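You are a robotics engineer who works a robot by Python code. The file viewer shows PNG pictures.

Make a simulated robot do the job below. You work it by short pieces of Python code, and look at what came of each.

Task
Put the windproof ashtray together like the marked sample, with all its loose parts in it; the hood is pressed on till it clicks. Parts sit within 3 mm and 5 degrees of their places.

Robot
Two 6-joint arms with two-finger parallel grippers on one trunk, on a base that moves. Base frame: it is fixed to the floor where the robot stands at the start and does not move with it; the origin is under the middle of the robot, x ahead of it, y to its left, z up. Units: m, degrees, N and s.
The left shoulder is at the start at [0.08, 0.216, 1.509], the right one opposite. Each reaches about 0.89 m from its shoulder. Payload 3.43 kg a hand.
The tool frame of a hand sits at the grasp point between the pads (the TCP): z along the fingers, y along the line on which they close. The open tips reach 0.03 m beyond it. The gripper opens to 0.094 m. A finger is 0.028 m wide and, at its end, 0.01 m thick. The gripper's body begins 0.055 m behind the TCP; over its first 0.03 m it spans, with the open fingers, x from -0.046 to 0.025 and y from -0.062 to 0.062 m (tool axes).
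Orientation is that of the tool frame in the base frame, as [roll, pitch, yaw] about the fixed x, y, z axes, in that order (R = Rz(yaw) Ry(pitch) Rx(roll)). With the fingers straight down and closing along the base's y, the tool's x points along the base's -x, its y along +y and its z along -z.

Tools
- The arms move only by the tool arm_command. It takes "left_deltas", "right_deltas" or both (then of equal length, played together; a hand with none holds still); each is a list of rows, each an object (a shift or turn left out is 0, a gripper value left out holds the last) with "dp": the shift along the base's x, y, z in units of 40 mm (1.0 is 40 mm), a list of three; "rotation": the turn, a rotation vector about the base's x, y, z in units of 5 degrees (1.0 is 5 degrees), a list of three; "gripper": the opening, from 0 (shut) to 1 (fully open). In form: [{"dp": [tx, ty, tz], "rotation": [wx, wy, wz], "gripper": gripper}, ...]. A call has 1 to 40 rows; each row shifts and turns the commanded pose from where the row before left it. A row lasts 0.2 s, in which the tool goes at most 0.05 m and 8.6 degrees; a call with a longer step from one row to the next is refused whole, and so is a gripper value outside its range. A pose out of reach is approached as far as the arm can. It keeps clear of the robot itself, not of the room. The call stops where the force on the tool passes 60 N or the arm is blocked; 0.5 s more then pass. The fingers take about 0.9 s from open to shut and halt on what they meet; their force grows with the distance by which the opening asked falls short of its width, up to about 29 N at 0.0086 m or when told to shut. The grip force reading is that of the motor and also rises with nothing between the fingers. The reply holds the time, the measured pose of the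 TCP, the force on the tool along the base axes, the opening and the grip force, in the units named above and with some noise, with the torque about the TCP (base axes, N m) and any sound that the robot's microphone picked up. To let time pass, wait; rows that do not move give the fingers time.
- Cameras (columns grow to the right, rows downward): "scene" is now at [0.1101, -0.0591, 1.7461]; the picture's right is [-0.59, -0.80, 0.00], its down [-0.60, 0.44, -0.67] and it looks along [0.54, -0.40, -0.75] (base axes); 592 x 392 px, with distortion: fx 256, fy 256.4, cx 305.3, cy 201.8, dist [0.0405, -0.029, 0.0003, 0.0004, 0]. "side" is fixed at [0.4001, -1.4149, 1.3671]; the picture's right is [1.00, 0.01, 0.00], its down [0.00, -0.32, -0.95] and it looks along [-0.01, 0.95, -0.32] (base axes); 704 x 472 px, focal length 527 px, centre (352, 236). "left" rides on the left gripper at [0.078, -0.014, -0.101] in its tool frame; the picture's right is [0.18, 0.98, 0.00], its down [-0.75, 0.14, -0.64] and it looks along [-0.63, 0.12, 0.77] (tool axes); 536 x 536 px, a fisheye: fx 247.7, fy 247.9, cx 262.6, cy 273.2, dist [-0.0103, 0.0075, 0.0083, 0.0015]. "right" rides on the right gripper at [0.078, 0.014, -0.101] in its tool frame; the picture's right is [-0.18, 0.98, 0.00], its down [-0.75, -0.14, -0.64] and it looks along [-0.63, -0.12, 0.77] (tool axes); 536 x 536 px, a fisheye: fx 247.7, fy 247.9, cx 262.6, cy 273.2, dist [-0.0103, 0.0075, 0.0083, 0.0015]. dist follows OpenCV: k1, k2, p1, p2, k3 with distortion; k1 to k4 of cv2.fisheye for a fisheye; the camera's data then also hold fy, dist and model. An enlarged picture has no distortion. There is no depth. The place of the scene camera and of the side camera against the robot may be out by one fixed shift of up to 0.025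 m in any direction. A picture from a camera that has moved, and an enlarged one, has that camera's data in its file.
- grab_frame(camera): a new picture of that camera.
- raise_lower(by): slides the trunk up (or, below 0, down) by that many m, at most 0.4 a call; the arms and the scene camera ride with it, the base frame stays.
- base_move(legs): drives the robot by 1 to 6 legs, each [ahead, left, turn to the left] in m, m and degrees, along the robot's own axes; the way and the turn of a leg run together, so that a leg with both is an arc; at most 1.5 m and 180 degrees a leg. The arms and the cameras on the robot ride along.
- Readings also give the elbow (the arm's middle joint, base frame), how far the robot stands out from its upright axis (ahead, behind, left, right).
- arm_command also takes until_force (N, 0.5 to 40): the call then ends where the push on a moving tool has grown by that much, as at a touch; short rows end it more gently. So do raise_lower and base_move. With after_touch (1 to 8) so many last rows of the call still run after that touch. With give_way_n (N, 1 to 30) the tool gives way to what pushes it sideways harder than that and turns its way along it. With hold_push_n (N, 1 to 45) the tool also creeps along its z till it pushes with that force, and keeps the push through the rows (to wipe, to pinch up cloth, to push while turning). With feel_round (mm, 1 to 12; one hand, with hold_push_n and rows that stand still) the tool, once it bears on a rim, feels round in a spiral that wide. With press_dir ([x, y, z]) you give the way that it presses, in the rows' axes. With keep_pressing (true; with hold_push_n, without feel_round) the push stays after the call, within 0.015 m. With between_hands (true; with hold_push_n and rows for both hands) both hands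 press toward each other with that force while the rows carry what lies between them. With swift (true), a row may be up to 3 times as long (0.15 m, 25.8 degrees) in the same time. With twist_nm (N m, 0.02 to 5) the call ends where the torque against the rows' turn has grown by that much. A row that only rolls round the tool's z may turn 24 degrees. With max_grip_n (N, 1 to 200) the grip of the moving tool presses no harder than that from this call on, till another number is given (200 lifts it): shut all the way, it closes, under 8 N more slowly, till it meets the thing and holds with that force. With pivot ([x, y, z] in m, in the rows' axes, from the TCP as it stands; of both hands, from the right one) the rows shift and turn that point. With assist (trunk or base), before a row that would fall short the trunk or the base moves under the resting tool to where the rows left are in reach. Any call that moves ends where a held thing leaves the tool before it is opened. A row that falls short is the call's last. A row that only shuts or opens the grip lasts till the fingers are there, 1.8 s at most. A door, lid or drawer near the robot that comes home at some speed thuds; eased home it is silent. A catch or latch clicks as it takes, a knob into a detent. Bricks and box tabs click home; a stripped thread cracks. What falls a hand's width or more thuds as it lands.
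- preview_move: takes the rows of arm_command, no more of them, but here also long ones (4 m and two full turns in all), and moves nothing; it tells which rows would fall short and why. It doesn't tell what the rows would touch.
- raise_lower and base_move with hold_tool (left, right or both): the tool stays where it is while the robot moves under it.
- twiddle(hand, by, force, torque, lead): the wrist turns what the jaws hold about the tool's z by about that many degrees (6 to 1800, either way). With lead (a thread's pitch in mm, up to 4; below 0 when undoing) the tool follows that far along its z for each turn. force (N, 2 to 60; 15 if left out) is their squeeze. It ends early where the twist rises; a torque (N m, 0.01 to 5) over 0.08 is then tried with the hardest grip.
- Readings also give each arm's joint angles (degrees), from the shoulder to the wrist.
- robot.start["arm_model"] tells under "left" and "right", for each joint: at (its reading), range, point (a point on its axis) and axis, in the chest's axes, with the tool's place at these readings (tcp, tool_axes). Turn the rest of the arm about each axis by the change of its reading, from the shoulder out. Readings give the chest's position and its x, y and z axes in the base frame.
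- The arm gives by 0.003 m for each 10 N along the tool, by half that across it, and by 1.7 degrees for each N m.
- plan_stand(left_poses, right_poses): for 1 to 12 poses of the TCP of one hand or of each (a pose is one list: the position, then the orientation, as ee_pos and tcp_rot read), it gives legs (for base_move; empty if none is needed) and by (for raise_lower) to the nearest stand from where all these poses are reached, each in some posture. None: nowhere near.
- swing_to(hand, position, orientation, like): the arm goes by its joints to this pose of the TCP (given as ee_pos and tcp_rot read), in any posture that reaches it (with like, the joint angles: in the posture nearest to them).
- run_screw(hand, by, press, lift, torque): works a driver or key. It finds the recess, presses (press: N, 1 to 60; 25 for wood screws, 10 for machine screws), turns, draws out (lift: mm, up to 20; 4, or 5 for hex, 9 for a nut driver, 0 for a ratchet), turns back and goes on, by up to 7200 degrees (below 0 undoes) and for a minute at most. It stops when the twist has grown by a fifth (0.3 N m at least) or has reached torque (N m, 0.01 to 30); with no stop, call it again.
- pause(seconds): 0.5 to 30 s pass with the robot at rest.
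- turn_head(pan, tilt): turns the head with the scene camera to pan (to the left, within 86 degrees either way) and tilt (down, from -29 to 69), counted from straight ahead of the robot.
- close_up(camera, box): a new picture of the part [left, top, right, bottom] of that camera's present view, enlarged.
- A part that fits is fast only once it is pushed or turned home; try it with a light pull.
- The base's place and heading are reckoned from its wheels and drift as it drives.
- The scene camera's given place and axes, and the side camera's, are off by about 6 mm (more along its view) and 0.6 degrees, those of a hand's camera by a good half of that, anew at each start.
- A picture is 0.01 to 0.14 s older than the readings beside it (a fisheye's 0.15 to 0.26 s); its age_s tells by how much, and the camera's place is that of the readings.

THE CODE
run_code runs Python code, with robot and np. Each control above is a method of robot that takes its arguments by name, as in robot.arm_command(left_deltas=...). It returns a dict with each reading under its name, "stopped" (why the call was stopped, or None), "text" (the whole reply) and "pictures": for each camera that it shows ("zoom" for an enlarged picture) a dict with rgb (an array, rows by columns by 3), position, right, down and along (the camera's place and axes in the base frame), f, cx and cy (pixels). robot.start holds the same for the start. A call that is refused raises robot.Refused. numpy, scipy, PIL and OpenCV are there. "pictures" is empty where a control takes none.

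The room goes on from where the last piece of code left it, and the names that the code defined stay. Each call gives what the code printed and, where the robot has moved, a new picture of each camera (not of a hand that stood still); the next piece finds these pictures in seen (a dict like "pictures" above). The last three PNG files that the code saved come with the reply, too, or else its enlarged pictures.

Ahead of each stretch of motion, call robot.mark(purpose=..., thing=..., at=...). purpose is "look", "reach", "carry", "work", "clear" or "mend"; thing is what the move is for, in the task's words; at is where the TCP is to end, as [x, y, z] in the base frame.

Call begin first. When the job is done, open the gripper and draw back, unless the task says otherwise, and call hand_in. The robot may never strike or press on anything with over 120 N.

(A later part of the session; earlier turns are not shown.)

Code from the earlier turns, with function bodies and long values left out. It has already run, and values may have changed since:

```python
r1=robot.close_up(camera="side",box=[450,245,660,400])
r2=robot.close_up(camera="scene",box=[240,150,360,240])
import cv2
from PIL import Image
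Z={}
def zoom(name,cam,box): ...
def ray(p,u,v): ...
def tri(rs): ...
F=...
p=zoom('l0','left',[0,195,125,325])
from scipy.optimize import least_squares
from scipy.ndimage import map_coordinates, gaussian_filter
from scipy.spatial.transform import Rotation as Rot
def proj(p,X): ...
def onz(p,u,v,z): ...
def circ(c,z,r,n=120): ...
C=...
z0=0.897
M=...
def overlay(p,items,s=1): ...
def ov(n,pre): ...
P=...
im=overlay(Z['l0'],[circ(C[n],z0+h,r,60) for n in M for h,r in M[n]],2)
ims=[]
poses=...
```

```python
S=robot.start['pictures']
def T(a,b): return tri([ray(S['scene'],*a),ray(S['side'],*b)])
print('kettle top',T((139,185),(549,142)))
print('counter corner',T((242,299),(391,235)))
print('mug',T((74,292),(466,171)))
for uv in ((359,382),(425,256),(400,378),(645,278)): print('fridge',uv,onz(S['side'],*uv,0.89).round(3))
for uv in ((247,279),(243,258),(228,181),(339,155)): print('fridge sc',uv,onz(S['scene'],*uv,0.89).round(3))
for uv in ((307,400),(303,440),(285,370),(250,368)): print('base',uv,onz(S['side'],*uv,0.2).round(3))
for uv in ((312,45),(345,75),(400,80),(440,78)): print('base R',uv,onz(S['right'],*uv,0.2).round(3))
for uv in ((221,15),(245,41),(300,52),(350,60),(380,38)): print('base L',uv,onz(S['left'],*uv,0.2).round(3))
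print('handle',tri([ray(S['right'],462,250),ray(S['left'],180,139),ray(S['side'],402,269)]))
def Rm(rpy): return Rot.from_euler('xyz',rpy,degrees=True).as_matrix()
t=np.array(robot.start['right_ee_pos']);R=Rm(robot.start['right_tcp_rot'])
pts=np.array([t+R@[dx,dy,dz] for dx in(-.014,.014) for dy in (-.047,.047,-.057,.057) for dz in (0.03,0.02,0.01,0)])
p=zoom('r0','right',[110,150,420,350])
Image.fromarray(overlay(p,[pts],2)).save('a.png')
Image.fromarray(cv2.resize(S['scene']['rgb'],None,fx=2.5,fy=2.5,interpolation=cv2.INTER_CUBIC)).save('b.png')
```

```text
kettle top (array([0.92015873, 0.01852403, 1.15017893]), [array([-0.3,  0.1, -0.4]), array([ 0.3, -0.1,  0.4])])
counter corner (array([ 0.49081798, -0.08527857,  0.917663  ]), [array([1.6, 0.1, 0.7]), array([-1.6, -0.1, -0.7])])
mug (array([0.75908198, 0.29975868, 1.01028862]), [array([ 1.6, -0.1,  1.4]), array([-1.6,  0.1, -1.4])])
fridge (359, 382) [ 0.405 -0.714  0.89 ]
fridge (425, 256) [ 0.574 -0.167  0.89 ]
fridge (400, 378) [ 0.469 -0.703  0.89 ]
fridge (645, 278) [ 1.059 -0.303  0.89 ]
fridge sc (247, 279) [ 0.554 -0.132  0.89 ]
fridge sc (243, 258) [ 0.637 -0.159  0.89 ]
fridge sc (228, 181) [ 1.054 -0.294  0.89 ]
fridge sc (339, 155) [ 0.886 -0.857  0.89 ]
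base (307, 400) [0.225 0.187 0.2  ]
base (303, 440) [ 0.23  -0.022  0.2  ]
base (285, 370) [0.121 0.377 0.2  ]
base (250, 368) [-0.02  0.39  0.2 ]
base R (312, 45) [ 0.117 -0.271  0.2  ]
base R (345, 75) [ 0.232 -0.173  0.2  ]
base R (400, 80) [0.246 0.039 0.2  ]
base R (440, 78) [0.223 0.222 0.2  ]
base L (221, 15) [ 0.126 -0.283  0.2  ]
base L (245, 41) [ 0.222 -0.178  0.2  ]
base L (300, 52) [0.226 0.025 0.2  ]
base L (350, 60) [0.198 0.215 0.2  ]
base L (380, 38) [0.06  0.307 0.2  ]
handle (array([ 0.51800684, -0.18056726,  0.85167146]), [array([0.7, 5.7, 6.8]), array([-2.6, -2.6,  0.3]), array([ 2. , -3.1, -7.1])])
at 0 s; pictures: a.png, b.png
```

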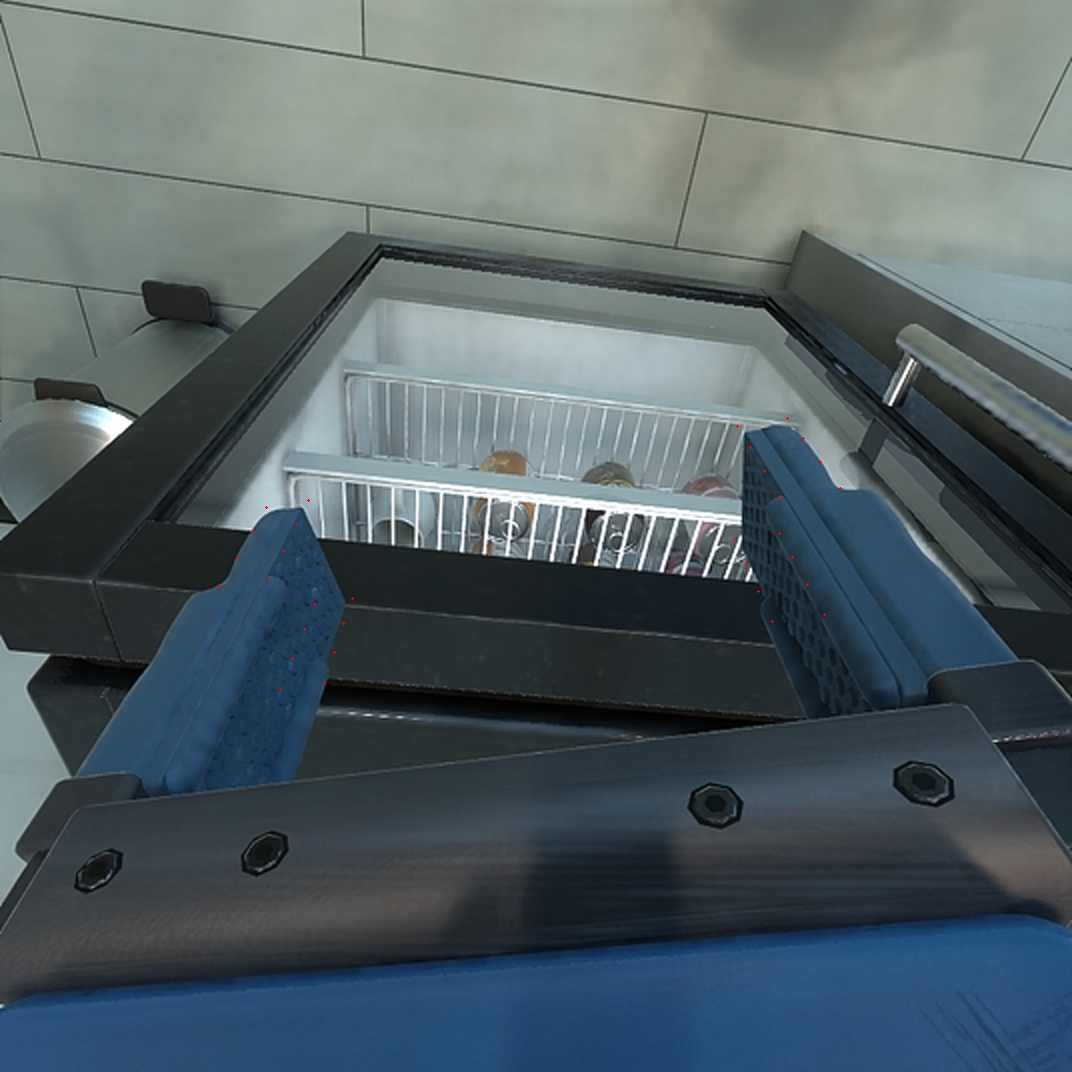

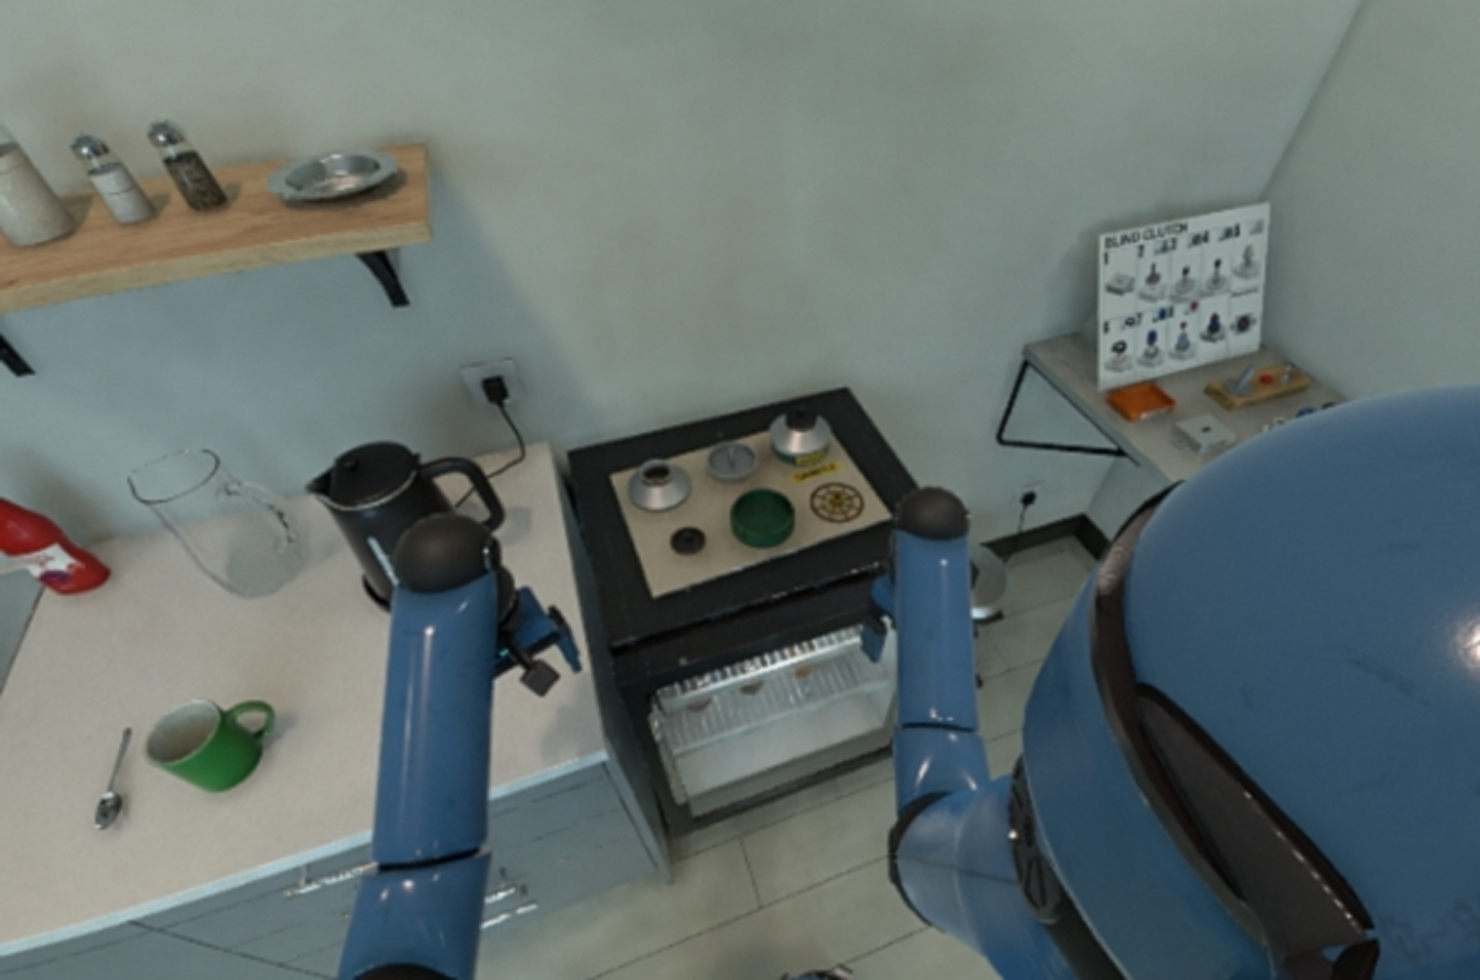

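```python
robot.mark(purpose="reach",thing="ashtray liner",at=[0.70,-0.50,1.0])
r=robot.base_move(legs=[[0.108,-0.255,25.0]])
print(r['text'])
```

```text
clock: 2.5
left_ee_pos: [0.6658, -0.0565, 1.1076]
left_tcp_rot: [179.8, 0.0, -155.3]
left_wrist_force: [-0.7, 0.0, -0.1]
left_torque: [-0.02, 0.03, 0.02]
left_finger_gap: 0.094
left_grasp_force: 0.1
left_joint angles: [-31.1, 31.1, 0.0, 83.1, 0.0, -114.2, 31.1]
left_elbow: [0.3606, -0.0206, 1.2176]
right_ee_pos: [0.7025, -0.5092, 0.9984]
right_tcp_rot: [179.9, 0.0, -155.4]
right_wrist_force: [0.2, 0.3, -0.7]
right_torque: [0.03, -0.01, -0.04]
right_finger_gap: 0.0939
right_grasp_force: 0.2
right_joint angles: [42.4, 6.9, 0.0, 99.0, 0.0, -105.9, -42.3]
right_elbow: [0.4008, -0.4127, 1.1534]
trunk travel left (down, up): [-0.84, 0.0]
robot x, y, heading: [0.1602, -0.2295, 24.7]
stands out: [0.583, 0.4, 0.342, 0.546]
chest position: [0.1637, -0.2278, 1.5084]
chest axes: [[0.9082, 0.4185, -0.001], [-0.4185, 0.9082, 0.0017], [0.0016, -0.0011, 1.0]]
head pan, tilt: [-36.5, 48.2]
at 2 s; pictures: scene, right, left, side
```

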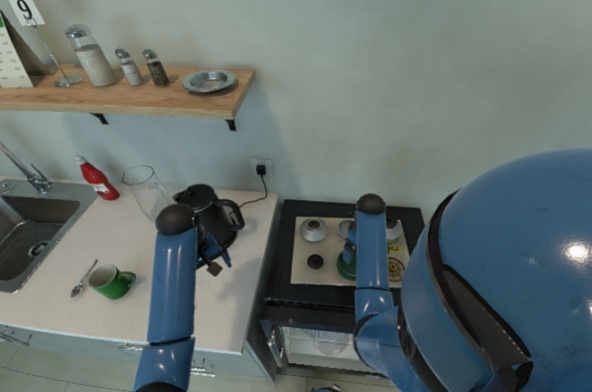

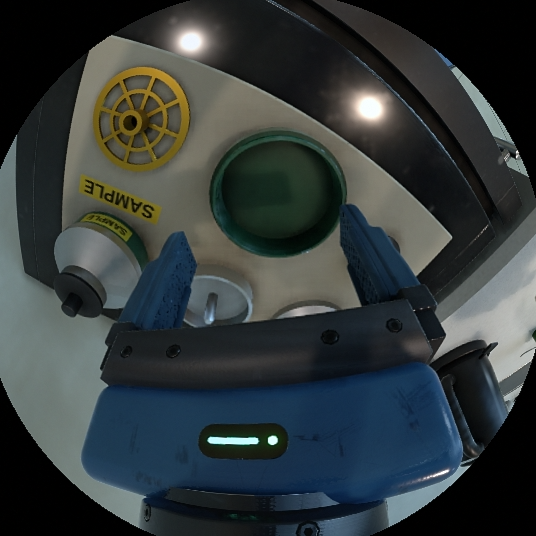

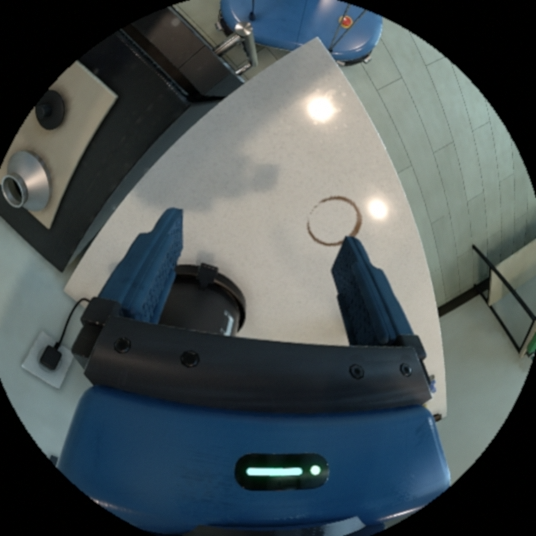

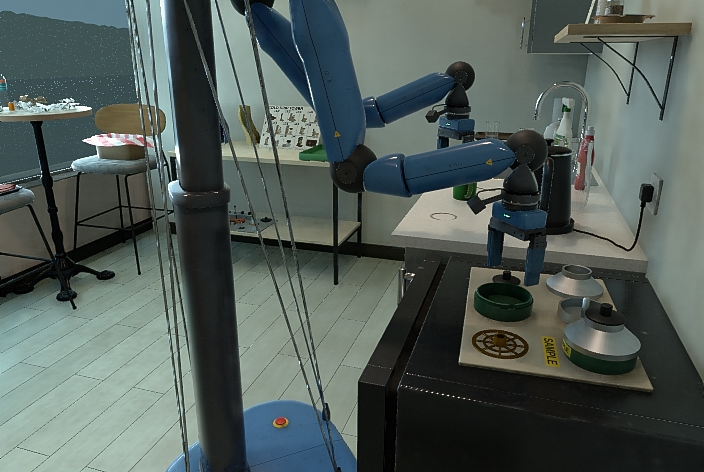

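```python
def snap(tag,cam,boxes,n=10):
    ps=[]
    for k,b in boxes.items(): ps.append(zoom(tag+'_'+k,cam,b))
    for i in range(max(1,n-len(ps))):
        g=robot.grab_frame(camera=cam); ps.append(g['pictures'][cam])
    Z[tag]=ps[-1]
    pos=np.array([p['position'] for p in ps])
    Rr=Rot.from_matrix([np.c_[p['right'],p['down'],p['along']] for p in ps]);Rmn=Rr.mean()
    print(tag,'pos',pos.mean(0).round(4),'sd mm',(pos.std(0)*1000).round(2),'rot sd',np.degrees((Rr*Rmn.inv()).as_rotvec().std(0)).round(3))
    Rmn=Rmn.as_matrix()
    for p in ps:
        p['position']=pos.mean(0);p['right'],p['down'],p['along']=Rmn.T.copy()
    return g
g=snap('A','right',{'bowl':[200,118,356,270],'grate':[85,58,198,180],'liner':[170,250,265,340],'sample':[45,205,160,325],'wide':[130,110,430,350]})
print(g['text'],g.keys())
snap('Al','left',{'hl':[0,80,100,220]},6)
snap('As','scene',{'hl':[285,208,365,290]},6)
zoom('A_sd','side',[455,200,595,330])
items=[circ(C[n],z0+h,r_,90) for n in M for h,r_ in M[n]]
Image.fromarray(np.vstack([np.hstack([overlay(Z[k],items,1.5) for k in row]) for row in (('A_bowl','A_grate'),('A_liner','A_sample'))])).save('a.png')
Image.fromarray(Z['A_sd']['rgb']).save('b.png')
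```

```text
A pos [ 0.6256 -0.5296  1.0986] sd mm [0. 0. 0.] rot sd [0. 0. 0.]
taken dict_keys(['stopped', 'text', 'taken', 'pictures'])
Al pos [ 0.6007 -0.1025  1.2092] sd mm [0. 0. 0.] rot sd [0. 0. 0.]
As pos [ 0.2879 -0.2361  1.7458] sd mm [0. 0. 0.] rot sd [0. 0. 0.]
at 2 s; pictures: a.png, b.png
```

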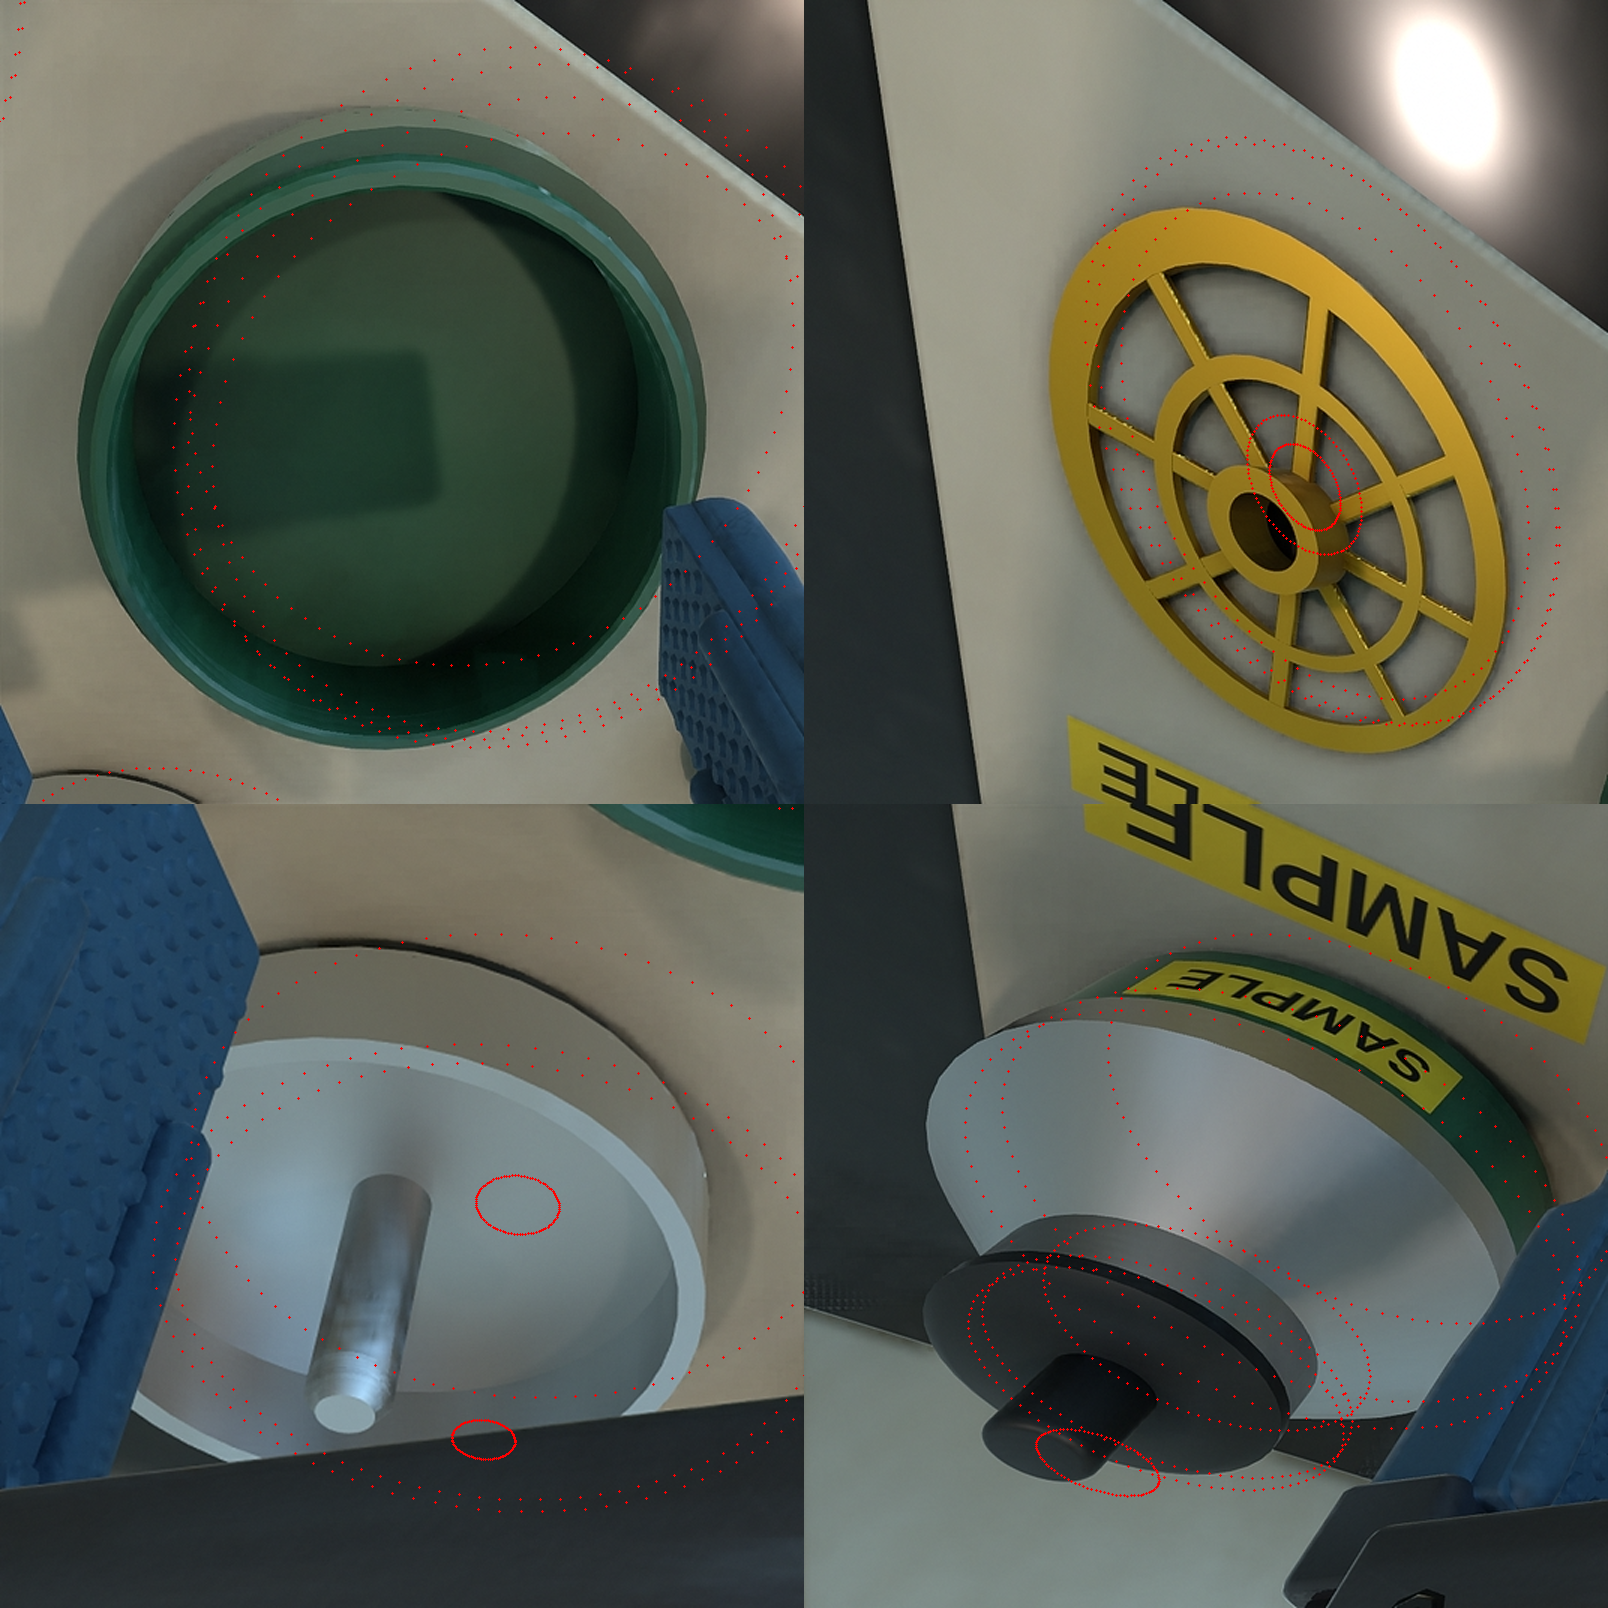

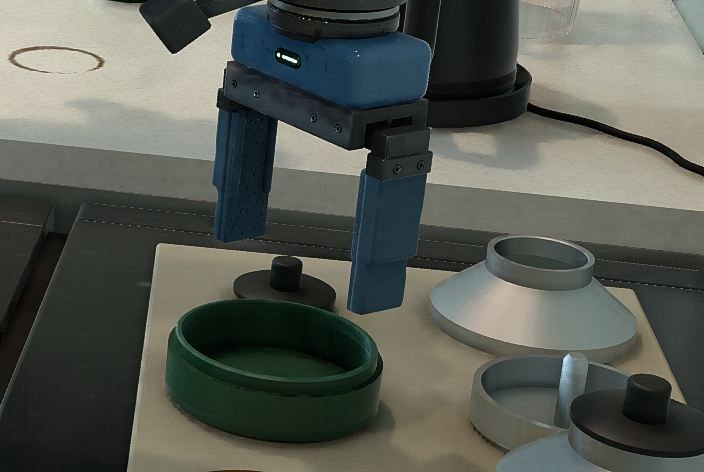

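```python
src=r'''
D=dict(Rb=55,hs=28,Rn=52.5,Rt=51.3,Ri=48.7,H=35,hf=4,
 Rl=47,Rli=43.8,Hl=22,lf=3,Rp=6,Rpt=3.8,Hp=45,l0=1,
 Rg=46.5,Rgi=39.5,Rr=26.5,Rri=23,tg=3,Rh=10.7,Rhi=6.6,Hh=17,
 RH=56.5,hsk=9,Rk=28.3,hk=33,HH=45,Rki=24.8,
 RL=29.5,h0=6,h1=9,Rkn=9,Hk=27, seat=28)
def profile(n,D):
    d=type('d',(),D)
    if n=='bowl': return [(0,0),(d.Rb,0),(d.Rb,d.hs),(d.Rn,d.hs),(d.Rn,d.H-1),(d.Rt,d.H),(d.Ri,d.H),(d.Ri,d.hf),(0,d.hf)]
    if n=='liner': return [(0,0),(d.Rl-1,0),(d.Rl,d.l0),(d.Rl,d.Hl),(d.Rli,d.Hl),(d.Rli,d.lf),(d.Rp,d.lf),(d.Rp,d.Hp-2.5),(d.Rpt,d.Hp),(0,d.Hp)]
    if n=='grate': return [(d.Rhi,0),(d.Rg,0),(d.Rg,d.tg),(d.Rh,d.tg),(d.Rh,d.Hh),(d.Rhi,d.Hh)]
    if n=='hood': return [(d.RH-3,0),(d.RH,0),(d.RH,d.hsk),(d.Rk,d.hk),(d.Rk,d.HH),(d.Rki,d.HH),(d.Rki,d.hk),(d.RH-3,d.hsk)]
    if n=='lid': return [(0,0),(23,0),(23,d.h0),(d.RL,d.h0),(d.RL,d.h1),(d.Rkn,d.h1),(d.Rkn,d.Hk),(0,d.Hk)]
EDG={'bowl':[('Rb','hs'),('Rt','H'),('Ri','H'),('Ri','hf')],
 'liner':[('Rl','l0'),('Rl','Hl'),('Rli','Hl'),('Rli','lf'),('Rpt','Hp'),('Rp','lf')],
 'grate':[('Rg','tg'),('Rgi','tg'),('Rr','tg'),('Rri','tg'),('Rh','Hh'),('Rhi','Hh'),('Rg',0)],
 'hood':[('RH',0),('RH','hsk'),('Rk','hk'),('Rk','HH'),('Rki','HH')],
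 'lid':[('RL','h0'),('RL','h1')]}
def val(k,D): return D[k] if isinstance(k,str) else k
def rast(n,D):
    m=np.zeros((600,700),np.uint8)
    cv2.fillPoly(m,[np.round(np.array(profile(n,D))*10).astype(np.int32)],1)
    return cv2.erode(m,np.ones((3,3),np.uint8))
def pts_of(o,e,t,D):
    n,c,Rr=o
    r_=val(e[0],D)/1000;h=val(e[1],D)/1000
    return c+np.c_[r_*np.cos(t),r_*np.sin(t),np.full(len(t),h)]@Rr.T
def visible(X,cam,objs,ras):
    d=cam-X;L=np.linalg.norm(d,axis=1,keepdims=True);d=d/L
    s=np.r_[np.arange(.0006,.02,.0005),np.arange(.02,min(.3,L.min()),.0015)]
    Q=X[:,None]+d[:,None]*s[None,:,None];vis=np.ones(len(X),bool)
    for n,c,Rr in objs.values():
        q=(Q-c)@Rr;ri=(np.hypot(q[...,0],q[...,1])*1e4).astype(int);zi=np.floor(q[...,2]*1e4).astype(int)
        ok=(ri<700)&(zi>=0)&(zi<600);hit=np.zeros(ok.shape,bool);hit[ok]=ras[n][zi[ok],ri[ok]]>0
        vis&=~hit.any(1)
    return vis
def find_edges(p,objs,names,D,win_mm,nt=120,thr=2.0,edg=None):
    im=gaussian_filter(np.sqrt(p['rgb'].astype(float)+8)*20,(1,1,0));ras={n:rast(n,D) for n in EDG};out=[]
    Hh,W=im.shape[:2]
    for k in names:
        o=objs[k]
        for e in (edg or EDG)[o[0]]:
            t=np.linspace(0,2*np.pi,nt if val(e[0],D)>15 else nt//3,endpoint=False)
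            X=pts_of(o,e,t,D);uv=proj(p,X)
            dep=(X-p['position'])@p['along']
            w=max(2.5,win_mm/1000*p['f']/max(dep.mean(),.02))
            ok=(dep>.01)&(uv[:,0]>w)&(uv[:,0]<W-w)&(uv[:,1]>w)&(uv[:,1]<Hh-w)
            if not ok.any(): continue
            ok&=visible(X,p['position'],objs,ras)
            if 'mask' in p:
                ii=np.clip(uv,0,[W-1,Hh-1]).astype(int);ok&=~p['mask'][ii[:,1],ii[:,0]]
            if ok.sum()<3: continue
            t=t[ok];uv=uv[ok];tg=proj(p,pts_of(o,e,t+1e-3,D))-uv;nr=np.c_[tg[:,1],-tg[:,0]];nr/=np.linalg.norm(nr,axis=1,keepdims=True)
            s=np.arange(-w,w+.01,.25);tv=np.c_[-nr[:,1],nr[:,0]]
            v=0
            for a in (-1.5,0,1.5):
                q=(uv+a*tv)[:,None]+nr[:,None]*s[None,:,None]
                v=v+np.stack([map_coordinates(im[...,c],[q[...,1],q[...,0]],order=1,mode='nearest') for c in range(3)],-1)/3
            g=np.linalg.norm(gaussian_filter(v,(0,2,0),order=(0,1,0),mode='nearest'),axis=-1)*4
            pk=np.zeros(g.shape,bool);pk[:,3:-3]=(g[:,3:-3]>=g[:,2:-4])&(g[:,3:-3]>=g[:,4:-2])
            sc=np.where(pk&(g>thr),np.sqrt(g)*np.exp(-(s/w)**2*1.5),0)
            j=sc.argmax(1);good=sc.max(1)>0
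            if good.sum()>2: out.append((k,e,t[good],(uv+nr*s[j][:,None])[good],nr[good]))
    return out
def adj(p,x):
    q=dict(p);Rr=Rot.from_rotvec(np.radians(x[3:6])).as_matrix()
    q['position']=p['position']+np.array(x[:3])/1000
    for k in('right','down','along'): q[k]=Rr@p[k]
    return q
def edge_res(p,objs,D,ed):
    return np.concatenate([((proj(p,pts_of(objs[k],e,t,D))-uv)*nr).sum(1) for k,e,t,uv,nr in ed]) if ed else np.zeros(0)
def show(p,objs,D,s=1.5,names=None):
    ras={n:rast(n,D) for n in EDG};it=[]
    for k in (names or objs):
        o=objs[k]
        for e in EDG[o[0]]:
            X=pts_of(o,e,np.linspace(0,2*np.pi,72 if val(e[0],D)>15 else 24,endpoint=False),D)
            X=X[((X-p['position'])@p['along'])>.01]
            if len(X): 
                X=X[visible(X,p['position'],objs,ras)]
                if len(X): it.append(X)
    return overlay(p,it,s)
'''
exec(src)
I3=np.eye(3)
names=['bowl','liner','grate','hood','lid','sample']
def mkobjs(xy,zb,D):
    o={n:(n,np.r_[xy[i],zb],I3) for i,n in enumerate(names[:5])}
    o['sb']=('bowl',np.r_[xy[5],zb],I3);o['sh']=('hood',np.r_[xy[5],zb+D['seat']/1000],I3);o['sl']=('lid',np.r_[xy[5],zb+(D['seat']+D['HH']-D['h0'])/1000],I3)
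    return o
cams=['sd','sc','A']
Hs={'bowl':35,'liner':45,'grate':17,'hood':45,'lid':27,'sample':94}
obs=[('sc','sc_'+n,n,F[n][0]) for n in F]+[('sd','sd_'+n,n,F[n][1]) for n in F]
obs+=[('A','A_bowl','bowl',(396/1.5,453/1.5)),('A','A_grate','grate',((1262-804)/1.5,533/1.5)),('A','A_liner','liner',(345/1.5,(1414-804)/1.5)),('A','A_sample','sample',((1040-804)/1.5,(1445-804)/1.5))]
def res(x):
    xy=x[:12].reshape(6,2)/1000;zb=x[12]/1000;cx=dict(zip(cams,x[13:].reshape(3,6)));out=[]
    for c,k,n,uv in obs: out+=list((proj(adj(Z[k],cx[c]),np.r_[xy[names.index(n)],zb+Hs[n]/1000])[0]-uv)/3)
    for c,(a,b) in (('sd',(20,1)),('sc',(20,1)),('A',(.1,.3))): out+=list(cx[c][:3]/a)+list(cx[c][3:]/b)
    return np.array(out)
x0=np.r_[np.array([C[n] for n in names]).ravel()*1000,900,np.zeros(18)]
s=least_squares(res,x0);print(s.x[:12].reshape(6,2).round(1),s.x[12],s.x[13:].reshape(3,6).round(2),s.fun.round(1))
XY=s.x[:12].reshape(6,2)/1000;ZB=s.x[12]/1000;CX=dict(zip(cams,s.x[13:].reshape(3,6)))
objs=mkobjs(XY,ZB,D)
Image.fromarray(np.vstack([np.hstack([show(adj(Z[k],CX['A']),objs,D) for k in row]) for row in (('A_bowl','A_grate'),('A_liner','A_sample'))])).save('a.png')
```

```text
[[ 687.6 -500.7]
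 [ 832.6 -536.7]
 [ 652.5 -630.8]
 [ 865.2 -403. ]
 [ 727.8 -377.2]
 [ 802.6 -669.4]] 889.5865964947028 [[ 10.97 -14.63  -1.52  -0.52  -0.04   0.51]
 [ 10.28 -28.19 -34.98  -0.21  -0.61   0.19]
 [ -0.     0.     0.    -0.17   0.59  -0.15]] [ 0.6 -0.8 -1.5  0.8 -0.3  1.   0.1  0.1 -0.2 -0.   1.3 -1.   1.1 -0.6
  1.4 -0.7  0.4  1.1  0.1 -0.2 -0.7  1.6 -2.6 -0.6 -0.7  3.2 -0.6 -2.3
  0.9 -1.6  0.1  0.8  0.5 -0.7 -0.1 -0.5 -0.   0.5  0.5 -1.4 -1.7 -0.2
 -0.6  0.2 -0.   0.   0.  -0.6  2.  -0.5]
at 2 s; pictures: a.png
```

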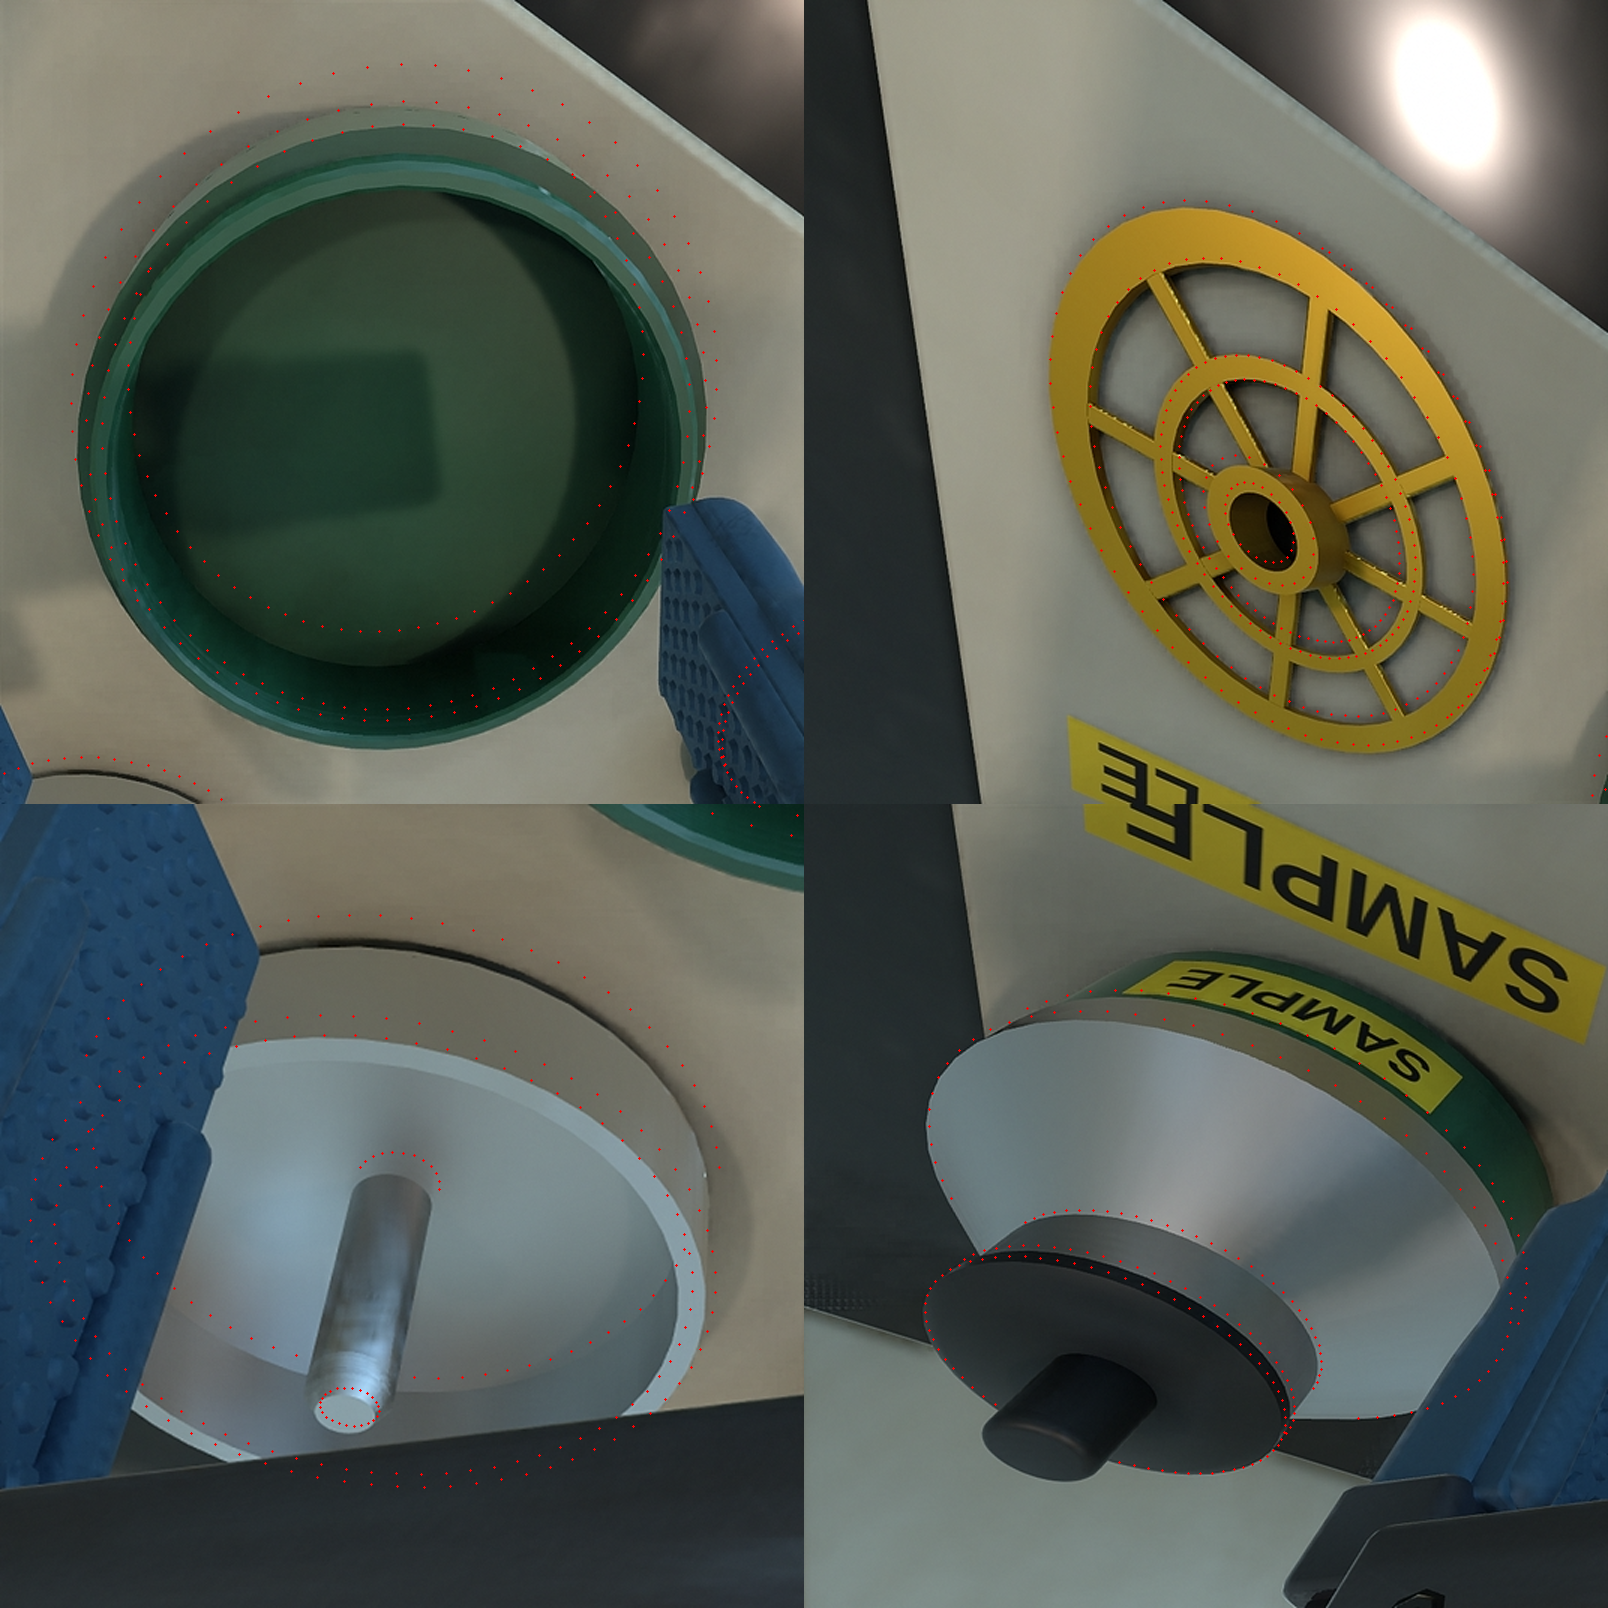

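```python
POSE={'A':(np.array(r['right_ee_pos']),Rm(r['right_tcp_rot']))}
for nm,(t_,R_,p) in {'0':(np.array(robot.start['right_ee_pos']),Rm(robot.start['right_tcp_rot']),S['right']),'A':(*POSE['A'],Z['A'])}.items():
    print(nm,(R_.T@(p['position']-t_)).round(4),(R_.T@np.c_[p['right'],p['down'],p['along']]).round(4).T)
rim=np.array([(400,186),(250,232),(132,380),(108,480),(150,620),(280,720),(400,735),(560,682),(682,430),(640,300),(540,215)])/1.5
obs2=[o for o in obs if o[1]!='A_bowl']
def res2(x):
    xy=x[:12].reshape(6,2)/1000;zb=x[12]/1000;cx=dict(zip(cams,x[13:].reshape(3,6)));out=[]
    for c,k,n,uv in obs2: out+=list((proj(adj(Z[k],cx[c]),np.r_[xy[names.index(n)],zb+Hs[n]/1000])[0]-uv)/3)
    p=adj(Z['A_bowl'],cx['A']);rr=np.array([np.linalg.norm(onz(p,u,v,zb+.035)[:2]-xy[0])*1000 for u,v in rim]);out+=list((rr-rr.mean())/.7)
    for c,(a,b) in (('sd',(20,1)),('sc',(20,1)),('A',(.1,.3))): out+=list(cx[c][:3]/a)+list(cx[c][3:]/b)
    return np.array(out)
s=least_squares(res2,s.x);print(s.x[:12].reshape(6,2).round(1),s.x[12],s.x[13:].reshape(3,6).round(2),s.fun.round(1))
XY=s.x[:12].reshape(6,2)/1000;ZB=s.x[12]/1000;CX=dict(zip(cams,s.x[13:].reshape(3,6)))
def bluemask(p,extra=None):
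    a=gaussian_filter(p['rgb'].astype(float),(1.5,1.5,0));m=((a[...,2]>1.7*a[...,0])&(a[...,2]>1.2*a[...,1])&(a[...,2]>25)).astype(np.uint8)
    m=cv2.morphologyEx(m,cv2.MORPH_OPEN,np.ones((7,7),np.uint8))
    if extra is not None: cv2.fillPoly(m,[np.array(extra,np.int32)],1)
    p['mask']=cv2.dilate(m,np.ones((17,17),np.uint8))>0
def handmask(p,full):
    # everything below the rail's edge
    pts=[]
    for u,v in ((120,332),(260,320),(405,298)):
        o,d=ray(full,u,v);pts.append(proj(p,o+d)[0])
    a,b=pts[0],pts[2];d=(b-a)/np.linalg.norm(b-a)
    f=lambda u:a[1]+(u-a[0])*d[1]/d[0]
    bluemask(p,[(0,f(0)),(536,f(536)),(536,5000),(0,5000)])
for k in ('A_bowl','A_grate','A_liner','A_sample','A_wide'): handmask(Z[k],Z['A'])
ALL=['bowl','liner','grate','hood','lid','sh','sl']
VIEWS=[(c,c+'_'+n,[n] if n!='sample' else ['sh','sl']) for c in ('sd','sc') for n in names]+[('A','A_bowl',['bowl']),('A','A_grate',['grate']),('A','A_liner',['liner']),('A','A_sample',['sh','sl'])]
D0=dict(D);keys=list(D)
def bundle(win):
    global XY,ZB,CX,D
    objs=mkobjs(XY,ZB,D)
    E=[find_edges(adj(Z[k],CX[c]),objs,ns,D,win) for c,k,ns in VIEWS]
    def un(x): return x[:12].reshape(6,2)/1000,x[12]/1000,dict(zip(cams,x[13:31].reshape(3,6))),dict(zip(keys,x[31:]))
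    def f(x):
        xy,zb,cx,d=un(x);o=mkobjs(xy,zb,d)
        e=np.concatenate([edge_res(adj(Z[k],cx[c]),o,d,ed) for (c,k,ns),ed in zip(VIEWS,E)])
        e=np.sign(e)*np.sqrt(np.log1p(e**2))*.7
        pr=[np.r_[cx[c][:3]/a,cx[c][3:]/b] for c,(a,b) in (('sd',(20,1)),('sc',(20,1)),('A',(.1,.3)))]
        return np.concatenate([e,*pr,[(d[k]-D0[k])/2 for k in keys]])
    s=least_squares(f,np.r_[XY.ravel()*1000,ZB*1000,np.concatenate([CX[c] for c in cams]),[D[k] for k in keys]],max_nfev=15,x_scale='jac')
    XY,ZB,CX,D=un(s.x);print(win,len(s.fun),np.median(abs(s.fun))/.7)
import time;t0=time.time()
for w in (1.6,1.2,.8): bundle(w)
print(time.time()-t0,XY.round(4),ZB,{c:v.round(2) for c,v in CX.items()},{k:round(float(v),1) for k,v in D.items()})
objs=mkobjs(XY,ZB,D)
Image.fromarray(np.vstack([np.hstack([show(adj(Z[k],CX['A']),objs,D) for k in row]) for row in (('A_bowl','A_grate'),('A_liner','A_sample'))])).save('a.png')
Image.fromarray(np.vstack([np.hstack([show(adj(Z['sd_'+n],CX['sd']),objs,D,1) for n in row]) for row in (('hood','liner'),('sample','lid'),('bowl','grate'))])).save('sd.png')
```

```text
0 [ 0.0776  0.0143 -0.1019] [[-1.835e-01  9.830e-01  5.000e-04]
 [-7.544e-01 -1.406e-01 -6.412e-01]
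 [-6.303e-01 -1.180e-01  7.673e-01]]
A [ 0.0784  0.0136 -0.1002] [[-1.838e-01  9.830e-01 -1.000e-04]
 [-7.539e-01 -1.411e-01 -6.417e-01]
 [-6.308e-01 -1.179e-01  7.670e-01]]
[[ 696.6 -497.4]
 [ 839.2 -535.6]
 [ 656.3 -630. ]
 [ 875.5 -401.4]
 [ 738.3 -373.4]
 [ 806.7 -670. ]] 889.2206264774322 [[ 1.200e-01 -8.370e+00 -9.960e+00 -1.300e-01 -2.700e-01 -5.600e-01]
 [ 2.760e+01 -1.424e+01 -1.406e+01  1.600e-01  1.200e-01 -8.600e-01]
 [-0.000e+00  0.000e+00  0.000e+00 -2.000e-02  1.000e-02  1.400e-01]] [ 0.6 -0.3 -0.4  0.3 -0.3  0.9  0.   0.3  0.3  0.6 -0.1 -1.8  0.1 -1.
  0.2  0.2  0.3  1.2  0.1  0.1 -0.   1.2 -0.7 -1.2 -0.  -0.4 -0.1  0.1
  0.4  0.4 -0.2 -0.2 -1.   0.5  0.9  0.1 -1.   0.4 -0.   0.5  0.1  0.
 -0.4 -0.5 -0.1 -0.3 -0.6  1.4 -0.7 -0.7  0.2  0.1 -0.9 -0.   0.   0.
 -0.1  0.   0.5]
1.6 5715 0.4730160300374016
1.2 5871 0.213520156941997
0.8 5898 0.17751169642566234
12.026365995407104 [[ 0.6962 -0.4987]
 [ 0.8398 -0.5365]
 [ 0.656  -0.6314]
 [ 0.8752 -0.4026]
 [ 0.7376 -0.3753]
 [ 0.8073 -0.6713]] 0.8889345185145603 {'sd': array([  0.1 , -14.58, -11.5 ,   0.02,  -0.21,  -0.5 ]), 'sc': array([ 18.97, -20.02, -21.74,   0.27,  -0.43,  -0.65]), 'A': array([-0.  ,  0.  ,  0.  , -0.21,  0.19,  0.08])} {'Rb': 55.3, 'hs': 27.8, 'Rn': 52.5, 'Rt': 52.0, 'Ri': 48.4, 'H': 34.6, 'hf': 4.3, 'Rl': 47.3, 'Rli': 43.5, 'Hl': 21.8, 'lf': 3.9, 'Rp': 5.9, 'Rpt': 4.0, 'Hp': 43.6, 'l0': 0.9, 'Rg': 47.3, 'Rgi': 40.5, 'Rr': 28.2, 'Rri': 24.7, 'tg': 2.9, 'Rh': 10.9, 'Rhi': 6.6, 'Hh': 15.8, 'RH': 56.4, 'hsk': 9.9, 'Rk': 28.7, 'hk': 33.7, 'HH': 45.6, 'Rki': 25.7, 'RL': 29.7, 'h0': 6.9, 'h1': 9.9, 'Rkn': 9.0, 'Hk': 27.0, 'seat': 27.8}
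at 2 s; pictures: a.png, sd.png
```

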